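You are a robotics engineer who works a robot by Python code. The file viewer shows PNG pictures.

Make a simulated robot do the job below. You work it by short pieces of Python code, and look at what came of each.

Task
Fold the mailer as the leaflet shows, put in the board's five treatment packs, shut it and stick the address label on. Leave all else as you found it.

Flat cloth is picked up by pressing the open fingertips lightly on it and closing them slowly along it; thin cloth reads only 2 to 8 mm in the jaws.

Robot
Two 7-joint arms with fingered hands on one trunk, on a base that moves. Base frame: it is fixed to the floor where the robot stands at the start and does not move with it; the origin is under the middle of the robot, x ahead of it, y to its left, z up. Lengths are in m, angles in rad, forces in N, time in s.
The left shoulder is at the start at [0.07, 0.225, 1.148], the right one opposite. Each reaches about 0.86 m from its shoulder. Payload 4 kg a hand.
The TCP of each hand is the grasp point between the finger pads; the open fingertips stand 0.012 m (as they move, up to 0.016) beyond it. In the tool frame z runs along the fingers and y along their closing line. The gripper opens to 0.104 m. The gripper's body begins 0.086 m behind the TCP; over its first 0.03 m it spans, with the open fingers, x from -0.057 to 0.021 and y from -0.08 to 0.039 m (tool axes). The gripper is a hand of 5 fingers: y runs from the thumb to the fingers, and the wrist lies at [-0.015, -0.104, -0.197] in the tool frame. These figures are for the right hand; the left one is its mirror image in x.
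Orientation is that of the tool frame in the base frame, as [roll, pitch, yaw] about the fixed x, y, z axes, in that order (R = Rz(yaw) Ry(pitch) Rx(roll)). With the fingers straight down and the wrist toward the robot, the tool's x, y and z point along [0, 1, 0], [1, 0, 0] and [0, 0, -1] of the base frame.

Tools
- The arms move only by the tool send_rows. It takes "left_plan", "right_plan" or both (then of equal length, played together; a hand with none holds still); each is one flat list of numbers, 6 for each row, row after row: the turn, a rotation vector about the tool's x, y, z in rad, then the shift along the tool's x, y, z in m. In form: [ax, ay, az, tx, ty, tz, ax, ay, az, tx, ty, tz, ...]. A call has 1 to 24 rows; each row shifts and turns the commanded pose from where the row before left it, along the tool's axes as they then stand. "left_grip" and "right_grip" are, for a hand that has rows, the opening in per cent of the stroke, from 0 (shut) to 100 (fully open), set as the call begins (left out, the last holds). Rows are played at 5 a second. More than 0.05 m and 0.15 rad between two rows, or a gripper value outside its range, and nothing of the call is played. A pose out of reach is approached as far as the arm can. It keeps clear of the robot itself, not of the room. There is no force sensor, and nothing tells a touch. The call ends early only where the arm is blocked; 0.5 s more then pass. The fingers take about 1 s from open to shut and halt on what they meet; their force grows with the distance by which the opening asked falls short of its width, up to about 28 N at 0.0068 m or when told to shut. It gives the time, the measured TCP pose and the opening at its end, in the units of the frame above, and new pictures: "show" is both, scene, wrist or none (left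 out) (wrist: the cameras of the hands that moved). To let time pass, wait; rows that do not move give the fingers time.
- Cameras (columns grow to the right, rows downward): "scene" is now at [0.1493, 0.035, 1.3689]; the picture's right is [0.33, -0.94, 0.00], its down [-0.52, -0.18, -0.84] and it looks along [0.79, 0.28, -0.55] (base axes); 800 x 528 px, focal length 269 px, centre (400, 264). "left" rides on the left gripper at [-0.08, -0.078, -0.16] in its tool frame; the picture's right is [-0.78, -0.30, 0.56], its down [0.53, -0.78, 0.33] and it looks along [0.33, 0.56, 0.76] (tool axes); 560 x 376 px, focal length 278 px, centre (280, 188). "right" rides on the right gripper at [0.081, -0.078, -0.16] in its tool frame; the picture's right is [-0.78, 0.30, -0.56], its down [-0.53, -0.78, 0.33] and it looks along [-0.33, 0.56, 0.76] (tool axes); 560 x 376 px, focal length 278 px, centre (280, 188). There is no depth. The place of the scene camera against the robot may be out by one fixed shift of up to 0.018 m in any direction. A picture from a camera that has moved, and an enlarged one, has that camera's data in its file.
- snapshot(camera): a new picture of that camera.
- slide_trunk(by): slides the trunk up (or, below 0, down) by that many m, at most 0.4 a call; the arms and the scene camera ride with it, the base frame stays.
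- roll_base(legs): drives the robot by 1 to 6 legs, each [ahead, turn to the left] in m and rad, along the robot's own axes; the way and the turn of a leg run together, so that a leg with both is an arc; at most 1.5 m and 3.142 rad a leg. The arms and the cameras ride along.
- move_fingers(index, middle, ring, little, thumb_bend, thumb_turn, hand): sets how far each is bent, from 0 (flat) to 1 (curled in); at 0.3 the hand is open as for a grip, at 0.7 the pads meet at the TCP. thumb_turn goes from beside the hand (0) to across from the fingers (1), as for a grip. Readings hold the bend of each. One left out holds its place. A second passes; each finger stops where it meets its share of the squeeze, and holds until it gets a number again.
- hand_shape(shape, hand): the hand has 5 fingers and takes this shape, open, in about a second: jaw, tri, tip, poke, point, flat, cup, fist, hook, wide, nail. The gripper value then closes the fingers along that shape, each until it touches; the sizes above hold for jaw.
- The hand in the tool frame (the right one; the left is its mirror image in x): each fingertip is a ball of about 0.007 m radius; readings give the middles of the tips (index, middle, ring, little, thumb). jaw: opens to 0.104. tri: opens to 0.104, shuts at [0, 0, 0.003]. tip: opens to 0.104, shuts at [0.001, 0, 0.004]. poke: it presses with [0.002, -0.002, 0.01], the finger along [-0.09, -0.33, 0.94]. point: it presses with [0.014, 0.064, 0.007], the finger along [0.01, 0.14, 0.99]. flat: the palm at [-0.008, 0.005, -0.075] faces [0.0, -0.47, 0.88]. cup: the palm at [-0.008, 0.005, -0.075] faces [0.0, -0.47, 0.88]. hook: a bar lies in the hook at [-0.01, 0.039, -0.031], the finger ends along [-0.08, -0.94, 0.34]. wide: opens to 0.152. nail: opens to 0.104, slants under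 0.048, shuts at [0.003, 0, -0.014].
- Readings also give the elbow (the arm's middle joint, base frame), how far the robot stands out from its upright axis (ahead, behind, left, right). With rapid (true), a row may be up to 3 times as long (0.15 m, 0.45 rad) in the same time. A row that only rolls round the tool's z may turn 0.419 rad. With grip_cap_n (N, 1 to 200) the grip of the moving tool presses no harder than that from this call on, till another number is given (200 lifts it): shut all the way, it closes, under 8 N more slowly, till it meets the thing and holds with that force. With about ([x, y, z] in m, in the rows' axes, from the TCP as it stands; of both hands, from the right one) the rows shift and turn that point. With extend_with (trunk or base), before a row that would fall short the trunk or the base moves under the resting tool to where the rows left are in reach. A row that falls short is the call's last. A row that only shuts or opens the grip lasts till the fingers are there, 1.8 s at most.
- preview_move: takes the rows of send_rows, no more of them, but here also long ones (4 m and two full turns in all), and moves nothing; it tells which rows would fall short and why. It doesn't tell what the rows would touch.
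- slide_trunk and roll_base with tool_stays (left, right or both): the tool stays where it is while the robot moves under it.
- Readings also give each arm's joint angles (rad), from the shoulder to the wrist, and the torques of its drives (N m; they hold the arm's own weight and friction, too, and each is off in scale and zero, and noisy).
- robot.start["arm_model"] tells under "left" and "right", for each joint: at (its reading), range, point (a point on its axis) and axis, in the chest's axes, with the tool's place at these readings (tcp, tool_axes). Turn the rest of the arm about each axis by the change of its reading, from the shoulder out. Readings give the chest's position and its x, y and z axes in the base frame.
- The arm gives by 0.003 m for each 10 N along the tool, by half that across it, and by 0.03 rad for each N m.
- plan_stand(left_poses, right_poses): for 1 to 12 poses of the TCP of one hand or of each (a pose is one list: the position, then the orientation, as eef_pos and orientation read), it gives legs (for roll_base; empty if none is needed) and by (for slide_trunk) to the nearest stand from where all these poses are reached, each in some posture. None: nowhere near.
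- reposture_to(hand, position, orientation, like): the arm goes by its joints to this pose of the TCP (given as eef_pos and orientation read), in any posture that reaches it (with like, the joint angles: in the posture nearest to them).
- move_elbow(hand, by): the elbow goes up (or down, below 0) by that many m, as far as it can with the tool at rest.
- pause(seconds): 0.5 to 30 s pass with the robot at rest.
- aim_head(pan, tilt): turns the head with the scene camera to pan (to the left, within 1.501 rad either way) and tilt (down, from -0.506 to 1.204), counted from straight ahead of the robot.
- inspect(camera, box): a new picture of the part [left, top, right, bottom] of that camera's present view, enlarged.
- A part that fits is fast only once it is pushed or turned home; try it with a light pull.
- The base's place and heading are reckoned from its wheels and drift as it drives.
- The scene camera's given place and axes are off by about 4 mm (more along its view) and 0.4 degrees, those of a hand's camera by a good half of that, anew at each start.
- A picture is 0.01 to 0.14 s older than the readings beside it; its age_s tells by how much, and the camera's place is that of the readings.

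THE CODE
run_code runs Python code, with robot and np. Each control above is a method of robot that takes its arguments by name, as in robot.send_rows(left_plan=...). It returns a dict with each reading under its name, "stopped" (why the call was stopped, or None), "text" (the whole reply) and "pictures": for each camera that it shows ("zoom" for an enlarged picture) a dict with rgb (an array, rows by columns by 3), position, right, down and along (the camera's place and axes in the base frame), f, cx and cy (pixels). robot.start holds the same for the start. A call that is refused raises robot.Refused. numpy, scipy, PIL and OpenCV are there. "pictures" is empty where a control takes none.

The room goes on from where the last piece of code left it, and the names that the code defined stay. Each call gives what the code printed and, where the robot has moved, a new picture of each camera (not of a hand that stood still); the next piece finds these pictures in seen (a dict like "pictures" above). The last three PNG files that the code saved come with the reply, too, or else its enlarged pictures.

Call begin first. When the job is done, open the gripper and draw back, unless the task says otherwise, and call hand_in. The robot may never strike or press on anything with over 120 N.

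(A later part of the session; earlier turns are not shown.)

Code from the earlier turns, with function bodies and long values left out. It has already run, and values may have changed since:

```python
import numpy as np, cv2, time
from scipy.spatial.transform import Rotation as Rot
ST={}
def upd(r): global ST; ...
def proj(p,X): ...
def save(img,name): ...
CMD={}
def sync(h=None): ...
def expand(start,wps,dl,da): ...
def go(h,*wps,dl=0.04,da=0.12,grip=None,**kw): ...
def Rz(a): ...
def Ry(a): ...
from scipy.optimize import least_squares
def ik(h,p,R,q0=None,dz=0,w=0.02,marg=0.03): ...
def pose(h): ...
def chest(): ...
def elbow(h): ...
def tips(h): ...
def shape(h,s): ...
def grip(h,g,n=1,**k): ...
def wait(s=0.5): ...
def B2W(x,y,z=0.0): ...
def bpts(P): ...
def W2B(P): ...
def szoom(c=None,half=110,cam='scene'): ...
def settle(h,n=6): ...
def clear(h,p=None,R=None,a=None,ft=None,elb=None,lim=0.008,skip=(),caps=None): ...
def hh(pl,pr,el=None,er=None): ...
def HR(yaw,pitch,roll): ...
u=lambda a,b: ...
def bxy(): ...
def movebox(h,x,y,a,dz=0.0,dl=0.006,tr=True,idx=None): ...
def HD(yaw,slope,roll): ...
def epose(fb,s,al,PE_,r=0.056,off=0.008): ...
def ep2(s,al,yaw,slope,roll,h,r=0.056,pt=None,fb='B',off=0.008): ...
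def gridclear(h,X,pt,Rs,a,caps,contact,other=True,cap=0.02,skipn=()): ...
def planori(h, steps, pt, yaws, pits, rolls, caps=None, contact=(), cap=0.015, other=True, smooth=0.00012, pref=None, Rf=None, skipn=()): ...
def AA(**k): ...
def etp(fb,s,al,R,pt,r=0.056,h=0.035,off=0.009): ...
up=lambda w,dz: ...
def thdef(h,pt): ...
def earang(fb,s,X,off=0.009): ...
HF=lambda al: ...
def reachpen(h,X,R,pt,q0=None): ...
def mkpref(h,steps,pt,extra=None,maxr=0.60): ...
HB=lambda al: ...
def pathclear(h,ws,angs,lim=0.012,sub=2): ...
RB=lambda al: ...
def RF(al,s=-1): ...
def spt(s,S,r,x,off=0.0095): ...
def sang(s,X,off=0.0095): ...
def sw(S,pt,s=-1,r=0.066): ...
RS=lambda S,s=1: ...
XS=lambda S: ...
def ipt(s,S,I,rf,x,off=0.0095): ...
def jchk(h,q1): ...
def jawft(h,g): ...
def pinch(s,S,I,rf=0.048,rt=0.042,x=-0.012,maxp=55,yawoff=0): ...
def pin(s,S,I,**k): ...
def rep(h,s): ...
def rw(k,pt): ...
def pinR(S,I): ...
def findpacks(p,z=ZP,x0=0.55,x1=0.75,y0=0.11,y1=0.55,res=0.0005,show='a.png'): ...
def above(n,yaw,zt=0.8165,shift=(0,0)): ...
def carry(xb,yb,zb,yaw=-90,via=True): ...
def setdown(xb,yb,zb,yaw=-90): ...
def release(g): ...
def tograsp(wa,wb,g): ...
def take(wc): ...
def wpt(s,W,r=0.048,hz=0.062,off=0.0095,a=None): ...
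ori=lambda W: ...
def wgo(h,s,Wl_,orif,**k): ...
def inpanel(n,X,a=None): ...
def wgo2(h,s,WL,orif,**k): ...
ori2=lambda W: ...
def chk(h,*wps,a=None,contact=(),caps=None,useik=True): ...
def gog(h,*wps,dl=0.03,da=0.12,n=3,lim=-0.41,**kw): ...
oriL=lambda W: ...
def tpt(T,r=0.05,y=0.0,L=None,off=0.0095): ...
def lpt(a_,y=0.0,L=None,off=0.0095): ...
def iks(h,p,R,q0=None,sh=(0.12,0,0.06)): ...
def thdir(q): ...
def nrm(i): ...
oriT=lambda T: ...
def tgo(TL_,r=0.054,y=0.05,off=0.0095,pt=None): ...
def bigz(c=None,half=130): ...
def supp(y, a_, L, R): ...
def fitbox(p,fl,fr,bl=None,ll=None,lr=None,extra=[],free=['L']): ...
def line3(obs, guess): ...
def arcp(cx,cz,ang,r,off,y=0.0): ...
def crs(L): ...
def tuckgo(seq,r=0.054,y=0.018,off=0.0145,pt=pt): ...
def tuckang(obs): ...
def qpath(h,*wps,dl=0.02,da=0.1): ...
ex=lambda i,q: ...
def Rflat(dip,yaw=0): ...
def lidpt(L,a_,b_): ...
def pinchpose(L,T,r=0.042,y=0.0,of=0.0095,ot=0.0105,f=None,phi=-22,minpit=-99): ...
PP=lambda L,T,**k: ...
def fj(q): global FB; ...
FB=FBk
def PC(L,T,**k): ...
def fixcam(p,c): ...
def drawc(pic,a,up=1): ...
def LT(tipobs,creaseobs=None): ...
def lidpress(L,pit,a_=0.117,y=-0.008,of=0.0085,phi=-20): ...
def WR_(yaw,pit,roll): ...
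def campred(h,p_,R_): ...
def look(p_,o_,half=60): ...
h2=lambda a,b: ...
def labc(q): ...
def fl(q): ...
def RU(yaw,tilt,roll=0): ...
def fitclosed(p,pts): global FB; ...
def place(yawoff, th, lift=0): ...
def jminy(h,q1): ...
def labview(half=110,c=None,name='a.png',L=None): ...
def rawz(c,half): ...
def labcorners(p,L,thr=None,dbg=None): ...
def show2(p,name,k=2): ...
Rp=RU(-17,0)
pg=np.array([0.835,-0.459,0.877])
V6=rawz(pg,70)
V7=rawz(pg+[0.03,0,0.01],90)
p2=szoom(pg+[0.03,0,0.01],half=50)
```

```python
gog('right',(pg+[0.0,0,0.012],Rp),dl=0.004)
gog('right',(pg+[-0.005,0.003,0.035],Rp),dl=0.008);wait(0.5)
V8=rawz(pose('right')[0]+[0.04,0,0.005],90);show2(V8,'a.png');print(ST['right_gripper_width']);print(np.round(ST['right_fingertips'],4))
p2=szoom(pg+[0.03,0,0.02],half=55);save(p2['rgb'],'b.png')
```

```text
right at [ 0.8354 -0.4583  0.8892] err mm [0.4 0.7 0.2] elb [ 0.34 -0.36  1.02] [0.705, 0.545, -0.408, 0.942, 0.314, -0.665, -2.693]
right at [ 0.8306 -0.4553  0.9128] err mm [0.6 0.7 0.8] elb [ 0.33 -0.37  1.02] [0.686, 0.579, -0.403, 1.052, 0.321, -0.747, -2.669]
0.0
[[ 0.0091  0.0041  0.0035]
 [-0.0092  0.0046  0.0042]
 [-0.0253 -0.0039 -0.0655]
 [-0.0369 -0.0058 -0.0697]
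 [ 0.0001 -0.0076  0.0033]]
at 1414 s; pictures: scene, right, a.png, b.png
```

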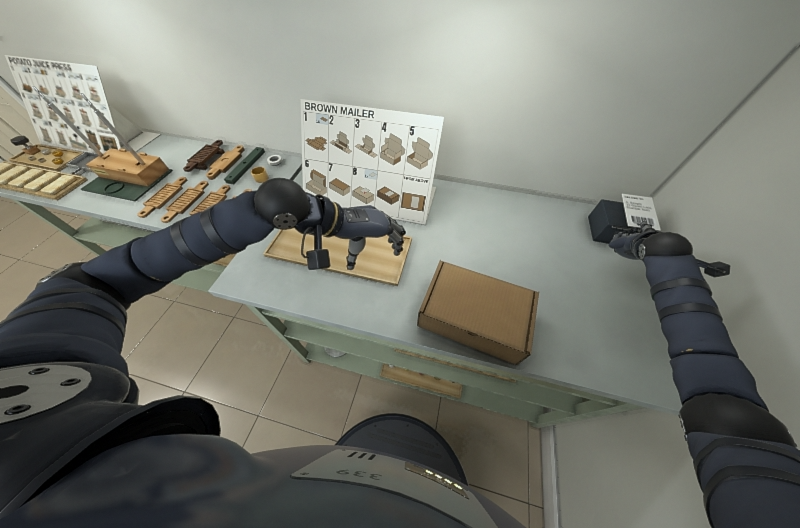

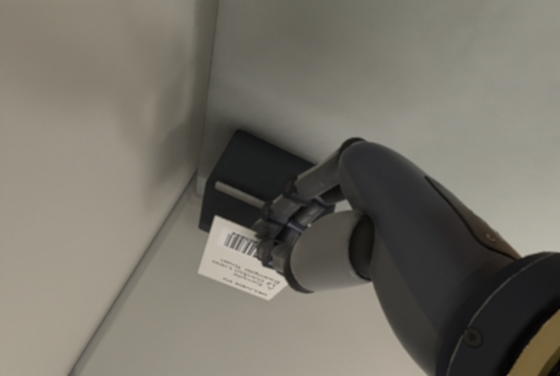

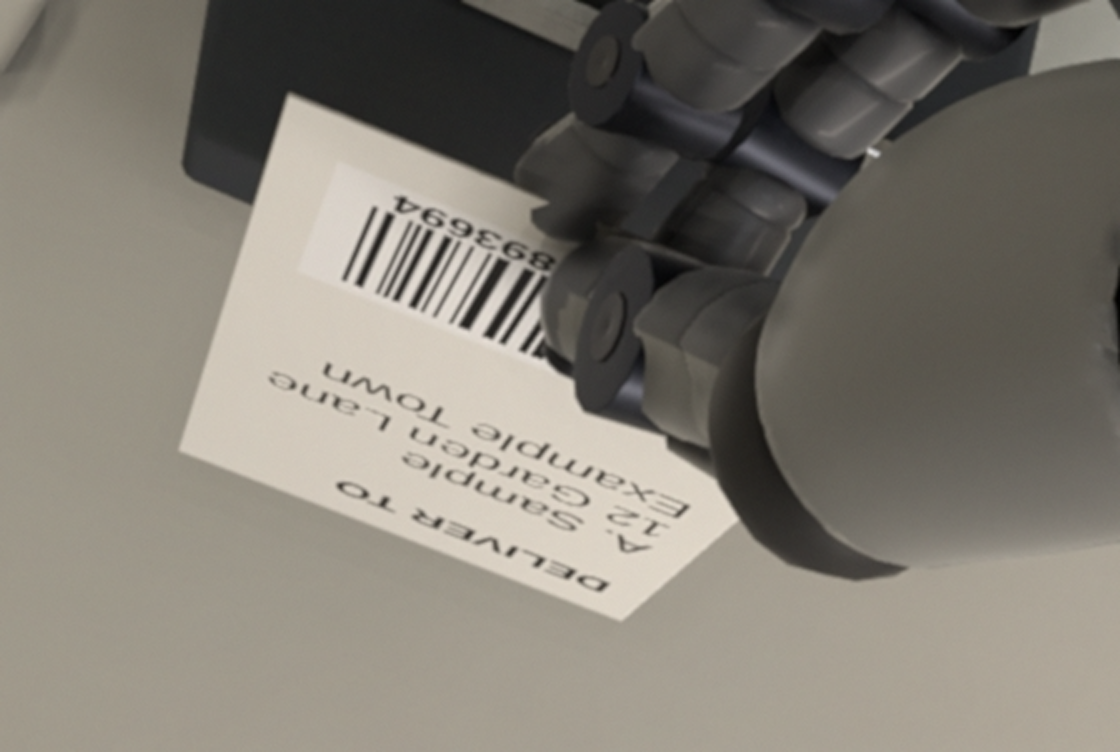

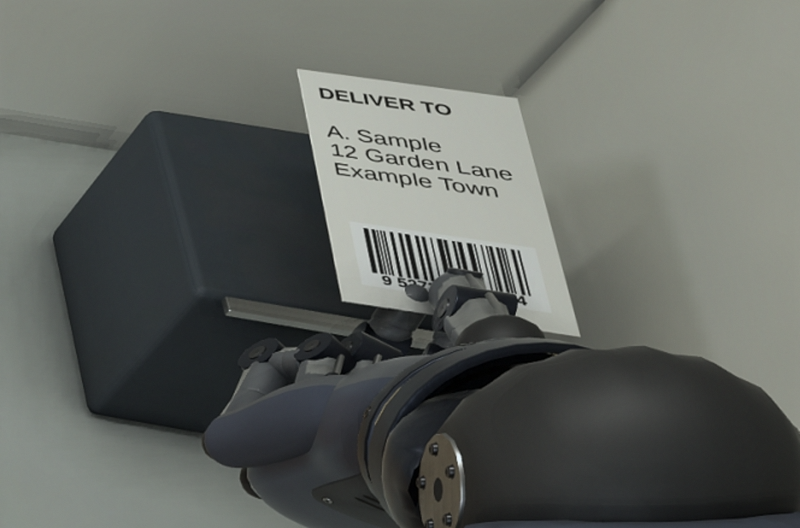

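```python
LM=np.array([[-0.0565,0.0375,0],[-0.0565,-0.0375,0],[0.0565,-0.0375,0],[0.0565,0.0375,0]]) # NL NR FR FL
def wfix(p):
    q=dict(p);q['position']=np.array(p['position'])+0.0023*np.array(p['right'])-0.0006*np.array(p['down']);return q
def fitlab(views,x0,ps=0.004):
    # views: (pic,{idx:(u,v)},[(i,j,u,v)] edge points, free offset?)
    def f(x):
        X=LM@Rot.from_rotvec(x[3:6]).as_matrix().T+x[:3];r=[];k=6
        for p,c,ed,free in views:
            o=np.zeros(3)
            if free: o=x[k:k+3];k+=3;r+=list(o/ps*0.3)
            uv=proj(p,X+o);s=np.linalg.norm(X.mean(0)-p['position'])/p['f']*1000
            for i,a in c.items(): r+=list((uv[i]-a)*s)
            for i,j,u_,v_ in ed:
                d=uv[j]-uv[i];d/=np.linalg.norm(d);e=np.array([u_,v_])-uv[i];r.append((d[0]*e[1]-d[1]*e[0])*s)
        return np.array(r)
    n=sum(v[3] for v in views)
    s=least_squares(f,np.r_[x0,np.zeros(3*n)]);print('res mm',np.round(f(s.x),1),'off',np.round(s.x[6:]*1000,1))
    return s.x[:3],Rot.from_rotvec(s.x[3:6]).as_matrix()
h2=lambda a,b:(a/2,b/2)
c_,Rl=fitlab([(wfix(V8),{1:h2(289,94),2:h2(180,450),3:h2(622,621)},[(0,3,*h2(738,520)),(0,1,*h2(515,181))],False),(p2,{0:(342,302),1:(580,336),2:(517,97),3:(297,69)},[],True)],[0.88,-0.46,0.92,0,-0.1,0])
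pt,Rt=pose('right');LT=(Rt.T@(c_-pt),Rt.T@Rl)
print(c_,Rot.from_matrix(Rl).as_euler('xyz',degrees=True));print('TCP in label frame',Rl.T@(pt-c_),'\ntips',(tips('right')-c_)@Rl)
w=(np.array([0.76,-0.33,0.96]),RU(-22,6))
if chk('right',(np.array([0.80,-0.43,0.94]),Rp),w)>0.01: gog('right',(np.array([0.80,-0.43,0.94]),Rp),w,dl=0.015)
```

```text
res mm [-0.1 -0.2 -0.   0.1  0.4 -0.3 -0.   0.4 -0.1  0.2 -0.1  0.  -0.1 -0.2  0.1  0.1 -0.   0.1 -0.1] off [-1.5  2.6 -1.7]
[ 0.8797 -0.4599  0.9209] [-1.5435 -6.7262  0.5325]
TCP in label frame [-0.0494  0.005  -0.0023] 
tips [[-0.0494 -0.0046 -0.0067]
 [-0.0432  0.0126 -0.0074]
 [-0.1032  0.0488  0.0091]
 [-0.1035  0.0611  0.0114]
 [-0.0455  0.0037  0.0049]]
chk right min clear 69.8 mm mid1/table step 0 / 15 ik 0.000 elb y -0.39 z 0.99 q [ 0.58  0.51 -0.42  1.61  0.12 -1.33 -2.38]
right at [ 0.76   -0.3289  0.9605] err mm [-0.   1.1  0.5] elb [ 0.32 -0.35  0.99] [0.574, 0.503, -0.415, 1.604, 0.119, -1.333, -2.388]
at 1419 s; pictures: scene, right
```

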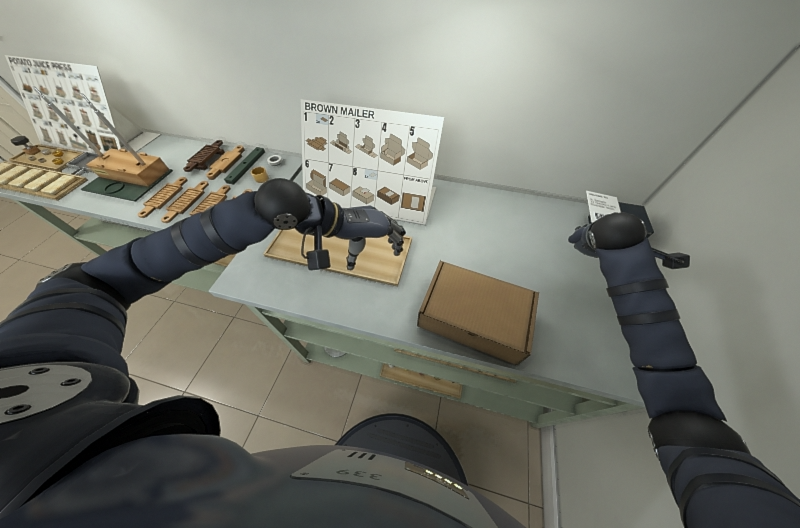

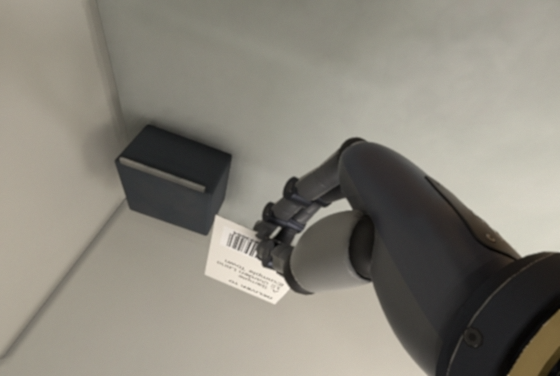

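```python
def labpts(name=None):
    pt,Rt=pose('right');X=(LM@LT[1].T+LT[0])@Rt.T+pt
    V=rawz(X.mean(0),70);
    if name: show2(V,name)
    return V,X
ims=[]
for i in range(4):
    r=robot.inspect(camera='right',box=[180,195,320,320-31]);ims.append(r['pictures']['zoom']['rgb']);
    r=robot.inspect(camera='right',box=[180,215,320,309]);ims[-1]=r['pictures']['zoom']['rgb']
    wait(0.7);print(ST['time'] if 'time' in ST else '',np.round(np.array(ST['right_fingertips'])[[0,1,4]],4).ravel())
save(np.vstack([np.hstack(ims[:2]),np.hstack(ims[2:])]),'a.png')
```

```text
[ 0.0086  0.0047  0.0039 -0.0077  0.0029  0.0033  0.0011 -0.0071  0.001 ]
 [ 0.0086  0.0047  0.0039 -0.0077  0.0029  0.0033  0.0011 -0.0071  0.001 ]
 [ 0.0086  0.0047  0.0039 -0.0077  0.0029  0.0033  0.0011 -0.0071  0.001 ]
 [ 0.0086  0.0047  0.0039 -0.0077  0.0029  0.0033  0.0011 -0.0071  0.001 ]
at 1422 s; pictures: scene, a.png
```

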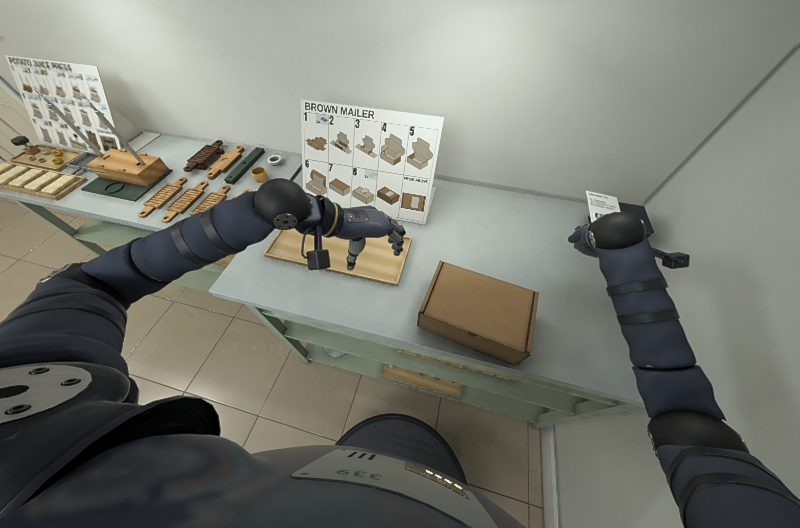

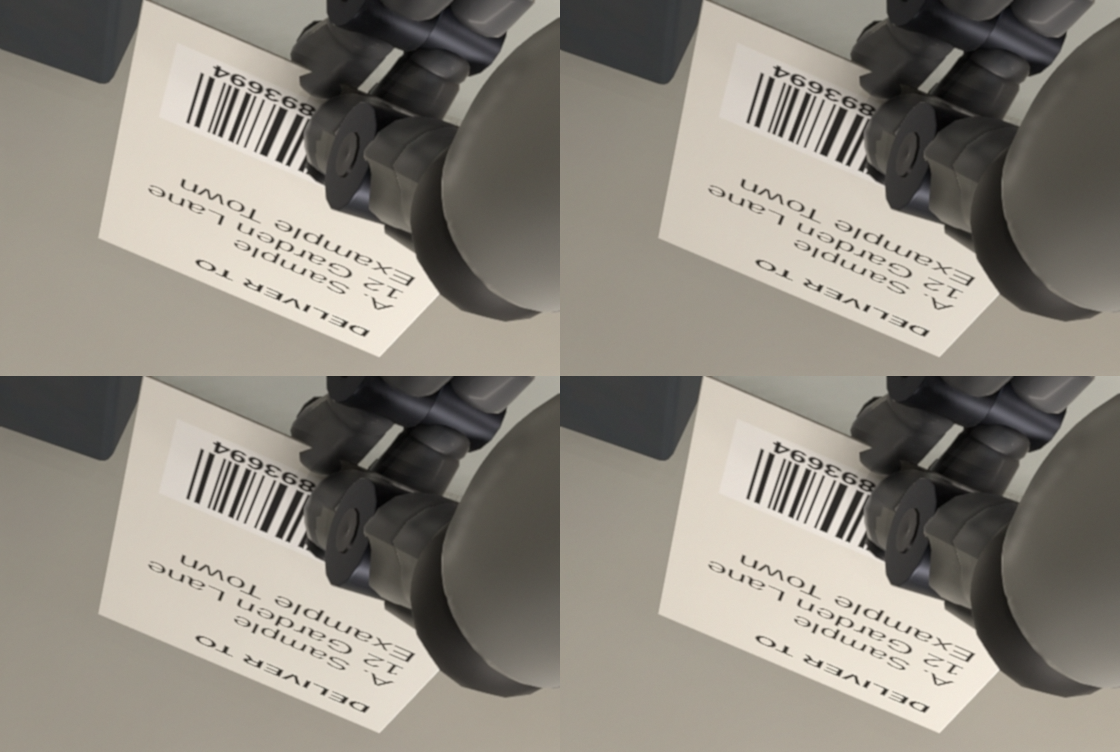

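```python
def lidz(x): return 0.072+(x+0.0765)/0.153*0.0065
def labpose(th,lift=0,xf=0.0565,yc=-0.020,yaw=0):
    Rl_=FB[1]@Rz(yaw)@Ry(th);far=B2W(xf,yc,lidz(xf)+lift);c=far-Rl_@np.array([0.0565,0,0])
    Rt=Rl_@LT[1].T;return c-Rt@LT[0],Rt
for th in (12,16,20,24,28):
    P_,R_=labpose(th)
    ft=np.array(ST['right_fingertips']).copy();ft[:2,1]+=0.007;ft[4,1]-=0.007
    print(th,np.round(W2B(P_),3),clear('right',P_,R_,lim=0.03),clear('right',P_,R_,ft=ft,lim=0.012))
B0=np.array([0.074,0.025,0])
def ikb(h,p,R,q0,back,turn,up):
    T=Rz(turn);Bn=B0+[-back,0,up]
    p2=T.T@(np.array(p)-Bn)+B0;q,e1,e2,pts=ik(h,p2,T.T@R,q0);return q,e1,e2,(pts-B0)@T.T+Bn
P_,R_=labpose(20)
Xp=B2W(0.046,-0.02,0.085)
for back,turn,up in [(0.15,0,0.08),(0.19,0,0.08),(0.15,0,0.12),(0.12,-20,0.08),(0.15,-15,0.08),(0.15,-15,0.12),(0.1,-25,0.1)]:
    q,e1,e2,pts=ikb('right',P_,R_,[0.65,0.3,-0.6,1.5,0.05,-1.6,-2.3],back,turn,up)
    s='%s R %s %.3f elb %s'%((back,turn,up),np.round(q,2),e1,np.round(pts[3],2))
    Rl_=HR(-60,20,0);q,e1,e2,pts=ikb('left',Xp,Rl_,ST['left_joint angles'],back,turn,up)
    print(s,'| L',np.round(q,2),'%.3f'%e1)
```

```text
12 [-0.048 -0.015  0.097] {'idx1/F': 8, 'idx2/F': 6, 'idx3/F': 11, 'mid1/F': -4, 'mid2/F': -7, 'mid3/F': 12, 'rng1/F': 14, 'rng2/F': 16, 'lit1/F': 17, 'lit2/F': 18, 'idx1/L': 17, 'idx2/L': 12, 'idx3/L': 13, 'mid1/L': 3, 'mid2/L': 0, 'mid3/L': 4, 'rng1/L': 21, 'rng2/L': 22, 'lit1/L': 24, 'lit2/L': 25, 'th2/L': 25, 'idx1/T': 17, 'idx2/T': 12, 'idx3/T': 14, 'mid1/T': 3, 'mid2/T': 0, 'mid3/T': 10, 'rng1/T': 21, 'rng2/T': 22, 'lit1/T': 24, 'lit2/T': 25} {'idx1/F': 4, 'idx2/F': -4, 'idx3/F': 3, 'mid1/F': -2, 'mid2/F': -6, 'mid3/F': 10, 'idx1/L': 12, 'idx2/L': 2, 'idx3/L': 3, 'mid1/L': 3, 'mid2/L': -6, 'mid3/L': -4, 'idx1/T': 12, 'idx2/T': 2, 'idx3/T': 3, 'mid1/T':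 3, 'mid2/T': -6, 'mid3/T': 5}
16 [-0.046 -0.015  0.105] {'idx1/F': 16, 'idx2/F': 15, 'idx3/F': 19, 'mid1/F': 1, 'mid2/F': 2, 'mid3/F': 16, 'rng1/F': 23, 'rng2/F': 25, 'lit1/F': 26, 'lit2/F': 27, 'idx1/L': 24, 'idx2/L': 20, 'idx3/L': 21, 'mid1/L': 9, 'mid2/L': 8, 'mid3/L': 12, 'idx1/T': 24, 'idx2/T': 21, 'idx3/T': 22, 'mid1/T': 9, 'mid2/T': 8, 'mid3/T': 16} {'idx1/F': 9, 'idx2/F': 5, 'idx3/F': 9, 'mid1/F': -2, 'mid2/F': -4, 'mid3/F': 11, 'idx2/L': 10, 'idx3/L': 11, 'mid1/L': 6, 'mid2/L': 2, 'mid3/L': 4, 'idx2/T': 11, 'idx3/T': 12, 'mid1/T': 6, 'mid2/T': 2, 'mid3/T': 9}
20 [-0.044 -0.015  0.112] {'idx1/F': 25, 'idx2/F': 24, 'idx3/F': 27, 'mid1/F': 10, 'mid2/F': 11, 'mid3/F': 22, 'idx2/L': 28, 'idx3/L': 29, 'mid1/L': 17, 'mid2/L': 17, 'mid3/L': 19, 'idx2/T': 29, 'mid1/T': 17, 'mid2/T': 17, 'mid3/T': 23} {'mid1/F': 5, 'mid2/F': 5, 'mid2/L': 11, 'mid2/T': 11}
24 [-0.041 -0.015  0.119] {'mid1/F': 19, 'mid2/F': 20, 'mid3/F': 29, 'mid1/L': 25, 'mid2/L': 26, 'mid3/L': 27, 'mid1/T': 25, 'mid2/T': 26} {}
28 [-0.038 -0.015  0.125] {'mid1/F': 28, 'mid2/F': 29} {}
(0.15, 0, 0.08) R [ 0.48  0.07 -0.76  1.58 -0.1  -1.79 -2.06] 0.000 elb [ 0.16 -0.21  1.02] | L [ 0.86 -0.1  -0.78  0.66  1.38 -0.73 -1.1 ] 0.000
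(0.19, 0, 0.08) R [ 0.57  0.04 -0.74  1.42 -0.07 -1.71 -2.09] 0.000 elb [ 0.14 -0.2   1.03] | L [ 1.07 -0.27 -0.57  0.14  1.51 -0.73 -1.5 ] 0.007
(0.15, 0, 0.12) R [ 0.45  0.07 -0.78  1.49 -0.12 -1.67 -2.03] 0.000 elb [ 0.15 -0.21  1.05] | L [ 0.89 -0.2  -0.63  0.38  1.44 -0.72 -1.4 ] 0.000
(0.12, -20, 0.08) R [ 0.54 -0.21 -0.98  1.35 -0.13 -1.69 -2.13] 0.000 elb [ 0.13 -0.19  1.04] | L [ 0.64  0.54 -0.89  1.37  1.23 -0.54 -0.5 ] 0.000
(0.15, -15, 0.08) R [ 0.58 -0.18 -0.91  1.31 -0.11 -1.67 -2.12] 0.000 elb [ 0.13 -0.19  1.04] | L [ 0.72  0.34 -0.83  1.12  1.34 -0.64 -0.76] 0.000
(0.15, -15, 0.12) R [ 0.55 -0.18 -0.92  1.21 -0.14 -1.56 -2.1 ] 0.000 elb [ 0.13 -0.18  1.08] | L [ 0.68  0.27 -0.77  0.98  1.4  -0.62 -0.95] 0.000
(0.1, -25, 0.1) R [ 0.49 -0.26 -1.05  1.31 -0.16 -1.63 -2.13] 0.000 elb [ 0.13 -0.18  1.05] | L [ 0.55  0.67 -0.92  1.48  1.15 -0.43 -0.36] 0.000
at 1422 s; pictures: none, as the robot has not moved
```

```python
upd(robot.slide_trunk(by=0.11));sync()
r=upd(robot.roll_base(legs=[[-0.14,0.0]]));sync()
print(pose('right')[0],pose('left')[0],chest()[0],Rot.from_matrix(chest()[1]).as_euler('xyz',degrees=True))
p=bigz(B2W(0,0,0.06),half=90)
M=np.array([[0.0765,0.118,0.0785],[0.0765,-0.118,0.0785],[-0.0765,0.118,0.0785],[-0.0765,-0.118,0.0785],[-0.0765,0.118,-0.002]])
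print(proj(p,bpts(M))*1.5)
```

```text
[ 0.6221 -0.3303  1.069 ] [0.3893 0.1499 1.0881] [-0.063   0.024   1.3348] [-0.0008  0.1395  0.0271]
[[400.7775 163.2815]
 [920.7059 325.119 ]
 [291.5663 425.6389]
 [863.8809 625.9914]
 [277.3853 516.1412]]
at 1425 s; pictures: scene, right, left, a.png
```

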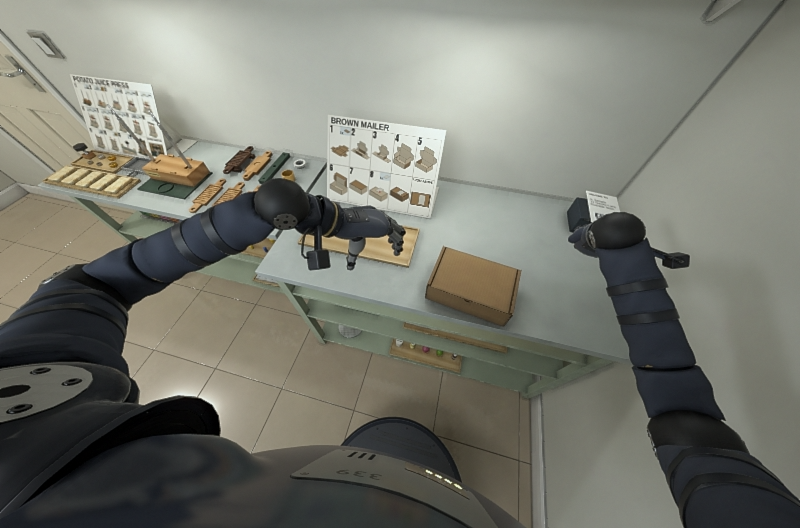

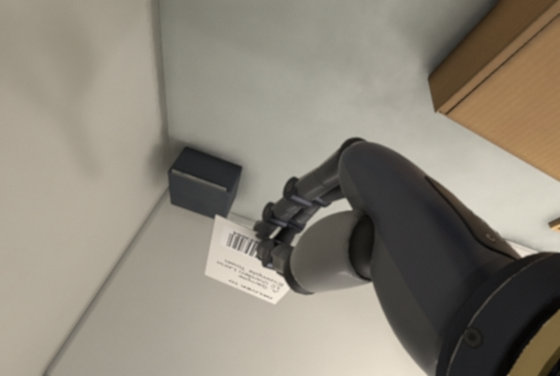

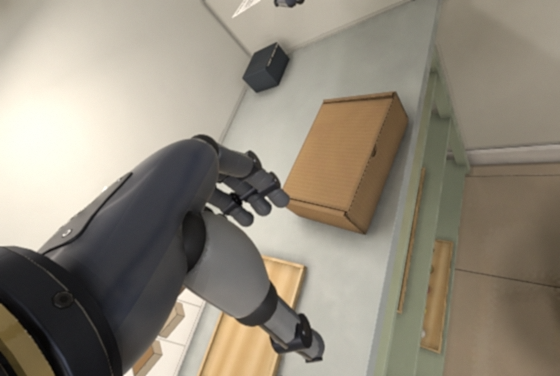

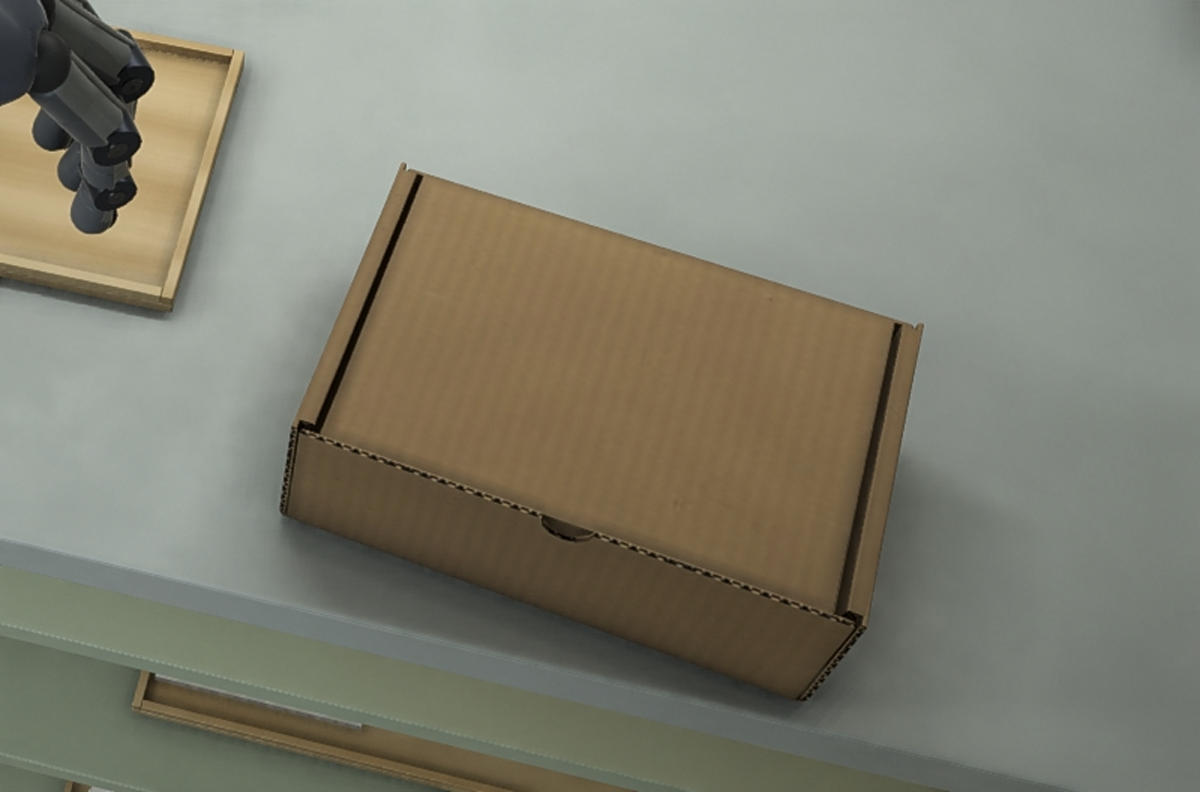

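```python
fitclosed(p,[u(403,163),u(924,325),u(293,426),u(867,628),u(280,515)])
ws=[(np.array([0.56,-0.2,1.03]),RU(-24,18)),labpose(22,0.06)]
print(np.round(qpath('right',*ws)[[0,5,-1]],2))
if chk('right',*ws)>0.01:
    gog('right',*ws,dl=0.015,da=0.05);wait(0.6)
pt,Rt=pose('right');X=(LM@LT[1].T+LT[0])@Rt.T+pt
V8=rawz(X.mean(0),90);show2(V8,'b.png')
p2=bigz(B2W(0,-0.01,0.11),half=80)
```

```text
[ 0.5235 -0.0773 -8.1946  1.0032  1.002 ] [ 0.1 -0.1  0.1  0.2  0.2 -0.1 -0.  -0.3 -0.3  0.4]
[[ 0.57  0.48 -0.43  1.63  0.11 -1.38 -2.37 -0.35  0.  ]
 [ 0.55  0.34 -0.51  1.71  0.05 -1.6  -2.28 -0.3   0.  ]
 [ 0.5   0.06 -0.73  1.67 -0.09 -1.92 -2.11 -0.21  0.  ]]
chk right min clear 74.2 mm mid1/F step 25 / 26 ik 0.000 elb y -0.35 z 1.05 q [ 0.5   0.06 -0.73  1.67 -0.09 -1.92 -2.11]
right at [ 0.4774 -0.0855  0.9816] err mm [-1.8  0.6  2.2] elb [ 0.21 -0.25  1.08] [0.66, 0.206, -0.958, 1.676, 0.192, -1.904, -1.868]
at 1433 s; pictures: scene, right, b.png, a.png
```

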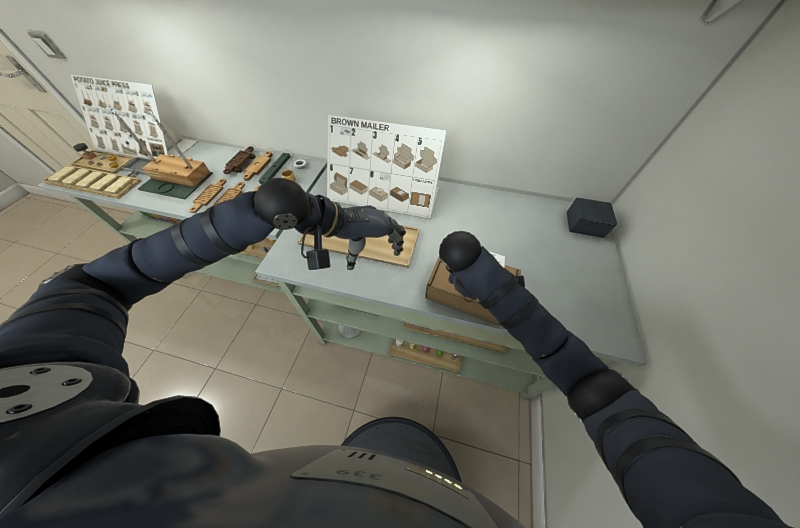

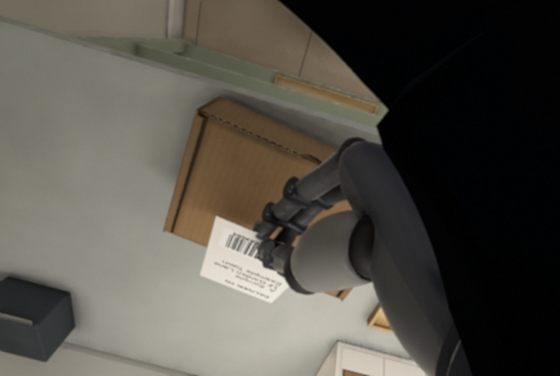

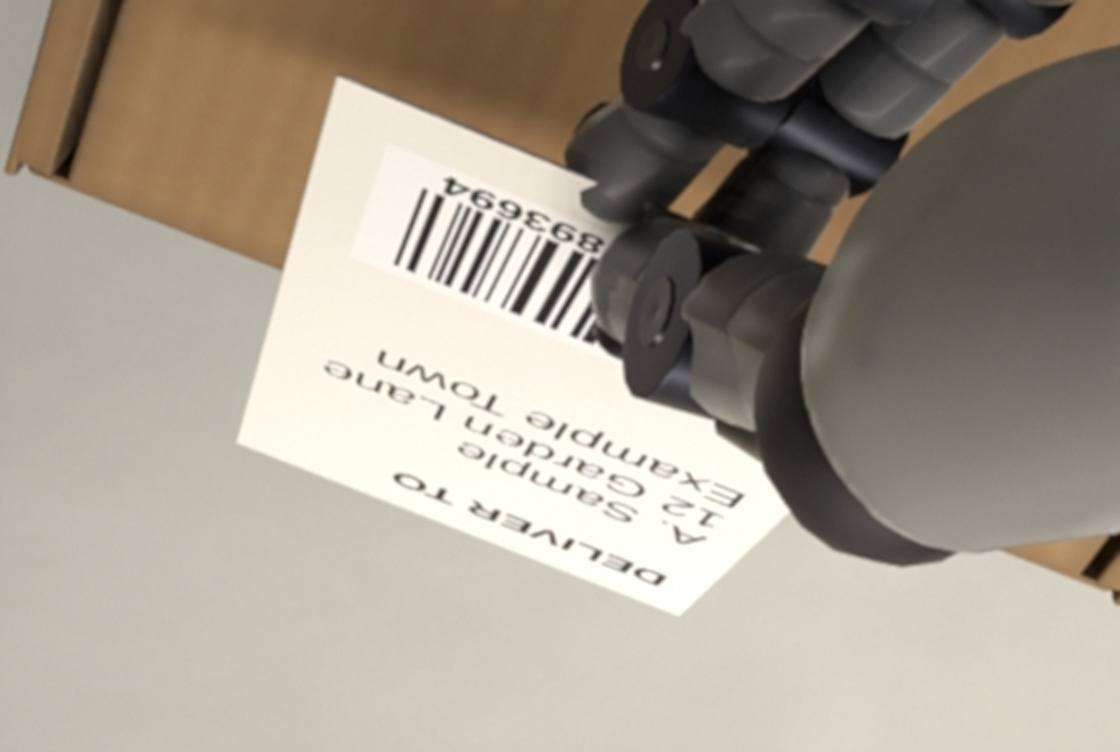

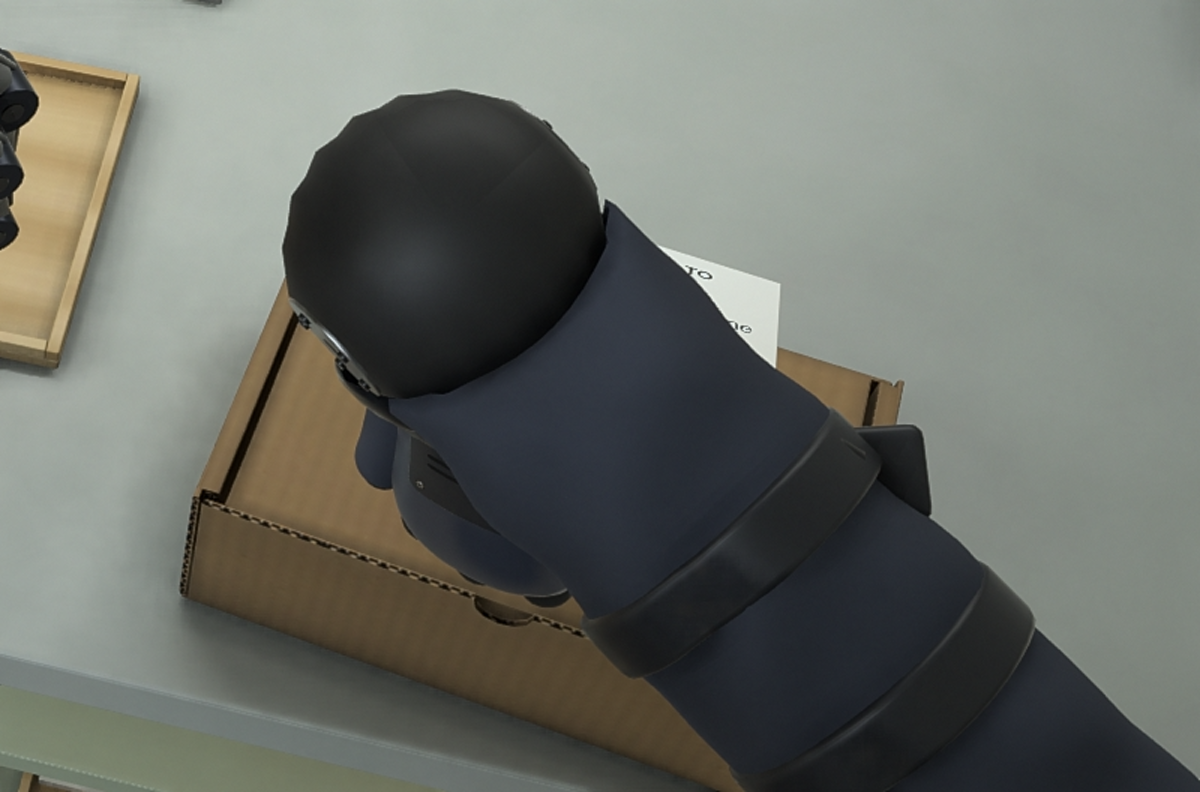

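```python
v0=Rot.from_matrix(Rt@LT[1]).as_rotvec()
c_,Rl=fitlab([(wfix(V8),{1:h2(337,76),2:h2(237,443),3:h2(680,615)},[(0,3,*h2(788,514)),(0,1,*h2(595,181))],False),(p2,{2:u(780,283)},[(2,3,*u(662,246)),(1,2,*u(777,364))],True)],np.r_[X.mean(0),v0],ps=0.002)
LT=(Rt.T@(c_-pt),Rt.T@Rl)
print(W2B(c_),Rot.from_matrix(FB[1].T@Rl).as_euler('xyz',degrees=True));print('TCP in label frame',Rl.T@(pt-c_))
print('box corners in wrist pic',proj(wfix(V8),bpts(M))*2)
shape('left','point');settle('left');print(np.round(ST['left_fingertips'],4))
```

```text
res mm [-0.1 -0.   0.1 -0.1  0.1 -0.  -0.   0.  -0.5 -0.1 -0.4  0.3 -0.1 -0.   0.3] off [-3.3 -1.  -2.5]
[ 0.0063 -0.0188  0.1596] [ 1.5093 21.2021  1.4147]
TCP in label frame [-0.0539  0.0053 -0.002 ]
box corners in wrist pic [[1132.1407  584.4442]
 [   7.6313  143.5961]
 [1609.4287    0.6044]
 [ 214.9302 -621.9383]
 [1469.7644 -205.7517]]
[[-0.0134  0.0581  0.0038]
 [ 0.0086 -0.0072 -0.0563]
 [ 0.0253 -0.0097 -0.0631]
 [ 0.037  -0.0102 -0.0652]
 [-0.0169  0.0313 -0.0266]]
at 1436 s; pictures: scene, left
```

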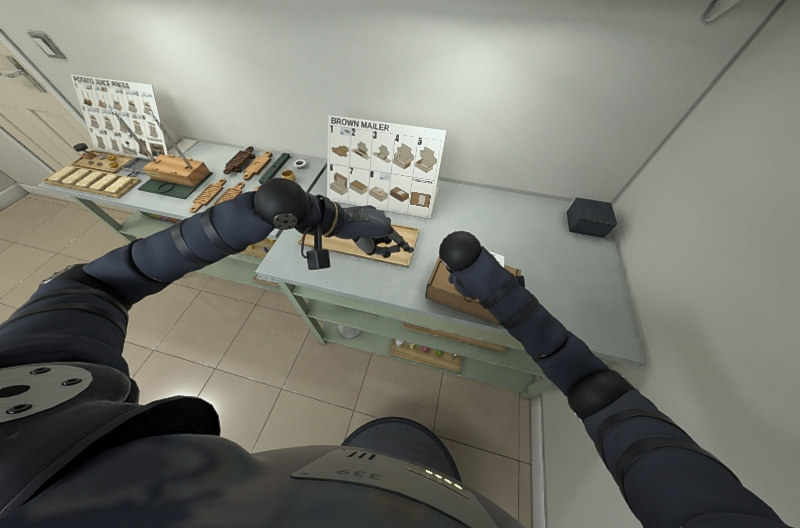

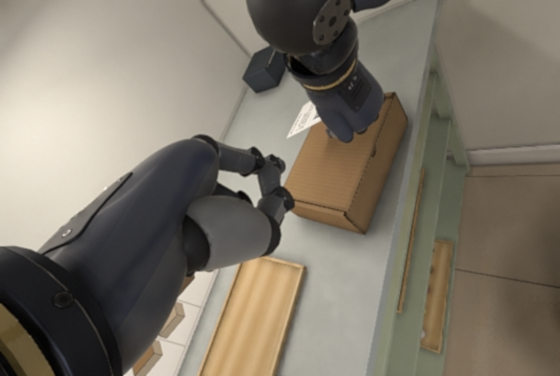

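```python
PR=labpose(22,0)
qR,_,_,ptsR=ik('right',*PR);print(np.round(qR,2))
tipL=np.array(ST['left_fingertips'])[0].copy()
Xp=B2W(0.0565-0.011+0.007*np.sin(np.radians(22)),-0.018,lidz(0.056)+0.0045+0.0068)
res=[]
for yaw in (-50,-60,-70,-80,-90):
  for pit in (0,10,20,30):
    for roll in (-30,-15,0,15,30):
        R_=HR(yaw,pit,roll);P_=Xp-R_@tipL
        q,e1,e2,pts=ik('left',P_,R_)
        if e1>0.001: continue
        d=hh((P_,R_),PR,pts[3],ptsR[3])
        cl=clear('left',P_,R_,lim=0.03,skip=('idx3','idx2'))
        res.append((d[0],yaw,pit,roll,np.round(q,2),d[1:],min(cl.values()) if cl else 30))
res.sort(key=lambda r:-r[0])
for r_ in res[:25]: print(r_)
```

```text
[ 0.61  0.19 -1.01  1.54  0.14 -1.78 -1.83]
(53, -80, 20, 15, array([ 0.83, -0.06, -0.62,  0.54,  1.5 , -0.89, -1.76]), ('th1', 'mid3'), 9)
(48, -70, 20, 0, array([ 0.93, -0.13, -0.54,  0.29,  1.49, -0.96, -1.64]), ('th1', 'mid3'), 14)
(48, -90, 20, 30, array([ 0.77, -0.05, -0.57,  0.61,  1.54, -0.85, -2.05]), ('idx1', 'th1'), 2)
(43, -80, 30, 30, array([ 0.6 , -0.05, -0.44,  0.74,  1.62, -0.74, -2.09]), ('idx1', 'th1'), -6)
(43, -90, 10, 30, array([ 0.8 ,  0.02, -0.82,  0.78,  1.4 , -0.77, -1.75]), ('idx1', 'th1'), 11)
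(40, -70, 30, 15, array([ 0.64, -0.03, -0.52,  0.72,  1.58, -0.74, -1.78]), ('cam', 'palm'), 0)
(39, -50, 30, -15, array([ 0.75, -0.09, -0.42,  0.46,  1.62, -0.89, -1.52]), ('th1', 'mid3'), 4)
(37, -60, 30, 0, array([ 0.69, -0.04, -0.51,  0.63,  1.58, -0.8 , -1.58]), ('cam', 'palm'), 5)
(37, -80, 10, 15, array([ 0.88, -0.02, -0.83,  0.67,  1.36, -0.86, -1.46]), ('cam', 'cuff'), 18)
(37, -80, 20, 30, array([ 0.66,  0.06, -0.75,  0.9 ,  1.46, -0.6 , -1.71]), ('cam', 'palm'), 3)
(36, -90, 0, 15, array([ 1.06, -0.19, -0.79,  0.31,  1.28, -0.99, -1.67]), ('fore', 'wrist'), 26)
(36, -90, 0, 30, array([ 0.89,  0.05, -1.03,  0.86,  1.24, -0.75, -1.46]), ('cam', 'cuff'), 19)
(35, -70, 10, 0, array([ 0.95, -0.11, -0.74,  0.44,  1.37, -0.96, -1.33]), ('cam', 'cuff'), 23)
(29, -50, 0, -15, array([ 0.95, -0.07, -0.86,  0.57,  1.26, -0.98, -0.68]), ('cam', 'cuff'), 30)
(28, -50, 20, -15, array([ 0.77, -0.02, -0.64,  0.63,  1.49, -0.84, -1.13]), ('cam', 'cuff'), 17)
(27, -70, 0, 0, array([ 1.03, -0.15, -0.85,  0.4 ,  1.25, -1.  , -1.15]), ('cam', 'cuff'), 30)
(26, -70, 30, 30, array([ 0.87,  0.23, -1.53,  0.97,  0.6 ,  0.18, -0.07]), ('cam', 'palm'), -5)
(25, -70, 20, 15, array([ 0.72,  0.06, -0.8 ,  0.86,  1.41, -0.66, -1.38]), ('cam', 'palm'), 9)
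(23, -60, 20, 0, array([ 0.75,  0.02, -0.74,  0.76,  1.43, -0.76, -1.21]), ('cam', 'cuff'), 14)
(22, -80, 10, 30, array([ 0.8 ,  0.14, -1.05,  0.99,  1.25, -0.55, -1.28]), ('cam', 'palm'), 11)
(19, -50, 10, -15, array([ 0.85, -0.02, -0.78,  0.65,  1.36, -0.89, -0.85]), ('cam', 'cuff'), 26)
(16, -80, 0, 15, array([ 0.95, -0.03, -0.98,  0.7 ,  1.22, -0.89, -1.23]), ('cam', 'cuff'), 26)
(15, -60, 30, 15, array([ 0.97,  0.23, -1.7 ,  0.96,  0.7 ,  0.17,  0.21]), ('cam', 'palm'), 1)
(13, -70, 20, 30, array([ 0.91,  0.25, -1.51,  1.08,  0.87, -0.09, -0.39]), ('cam', 'palm'), 3)
(11, -60, 30, 30, array([ 0.56,  0.16, -1.01,  1.11,  0.53, -0.07, -0.43]), ('palm', 'lit2'), -5)
at 1436 s; pictures: none, as the robot has not moved
```

```python
RPIN=HR(-77,14,11)
def pin(dz=0,dy=0,dx=0): return (Xp+FB[1]@np.array([dx,dy,dz])-RPIN@tipL,RPIN)
w=labpose(22,0.015)
if chk('right',w)>0.008: gog('right',w,dl=0.01,da=0.05)
ws=[pin(0.12,0.10,-0.03),pin(0.045,0.05)]
q=ST['left_joint angles'];mn=[]
for P_,R_ in expand(CMD['left'],ws+[pin(0.03)],0.02,0.1):
    q,e1,e2,pts=ik('left',P_,R_,q);mn.append((hh((P_,R_),pose('right'),pts[3],elbow('right'))[0],round(e1*1000,1)))
print(mn)
if min(m[0] for m in mn)>20 and chk('left',*ws)>0.01:
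    go('left',*ws,dl=0.025,da=0.08);wait(0.5)
print(ST['left_joint angles'])
pt,Rt=pose('right');X=(LM@LT[1].T+LT[0])@Rt.T+pt
V8=rawz(X.mean(0),120);show2(V8,'b.png')
pl=szoom(X.mean(0),half=110,cam='left');show2(pl,'a.png')
```

```text
chk right min clear 32.0 mm mid1/F step 3 / 4 ik 0.000 elb y -0.25 z 1.07 q [ 0.62  0.19 -1.    1.57  0.16 -1.82 -1.84]
right at [ 0.4739 -0.0849  0.9382] err mm [-1.4  0.3  1.8] elb [ 0.21 -0.25  1.08] [0.651, 0.213, -1.04, 1.583, 0.204, -1.808, -1.801]
[(50, np.float64(0.0)), (51, np.float64(0.0)), (53, np.float64(0.0)), (57, np.float64(0.0)), (63, np.float64(0.0)), (67, np.float64(0.0)), (71, np.float64(0.0)), (76, np.float64(0.0)), (84, np.float64(0.0)), (94, np.float64(0.0)), (102, np.float64(0.0)), (95, np.float64(0.0)), (88, np.float64(0.0)), (84, np.float64(0.0)), (81, np.float64(0.0)), (81, np.float64(0.0)), (68, np.float64(0.0)), (54, np.float64(0.0)), (41, np.float64(0.0))]
chk left min clear 52.1 mm idx3/L step 25 / 26 ik 0.000 elb y 0.29 z 1.14 q [ 0.9   0.16 -0.9   0.84  1.54 -0.92 -1.36]
left at [0.5822 0.0059 0.9333] err mm [-1.  -0.3  3.1] rot [ 0.001 -0.004  0.005] w 0.0 elb [0.27 0.29 1.14]
[0.904, 0.166, -0.906, 0.857, 1.536, -0.911, -1.339]
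at 1442 s; pictures: scene, right, left, b.png, a.png
```

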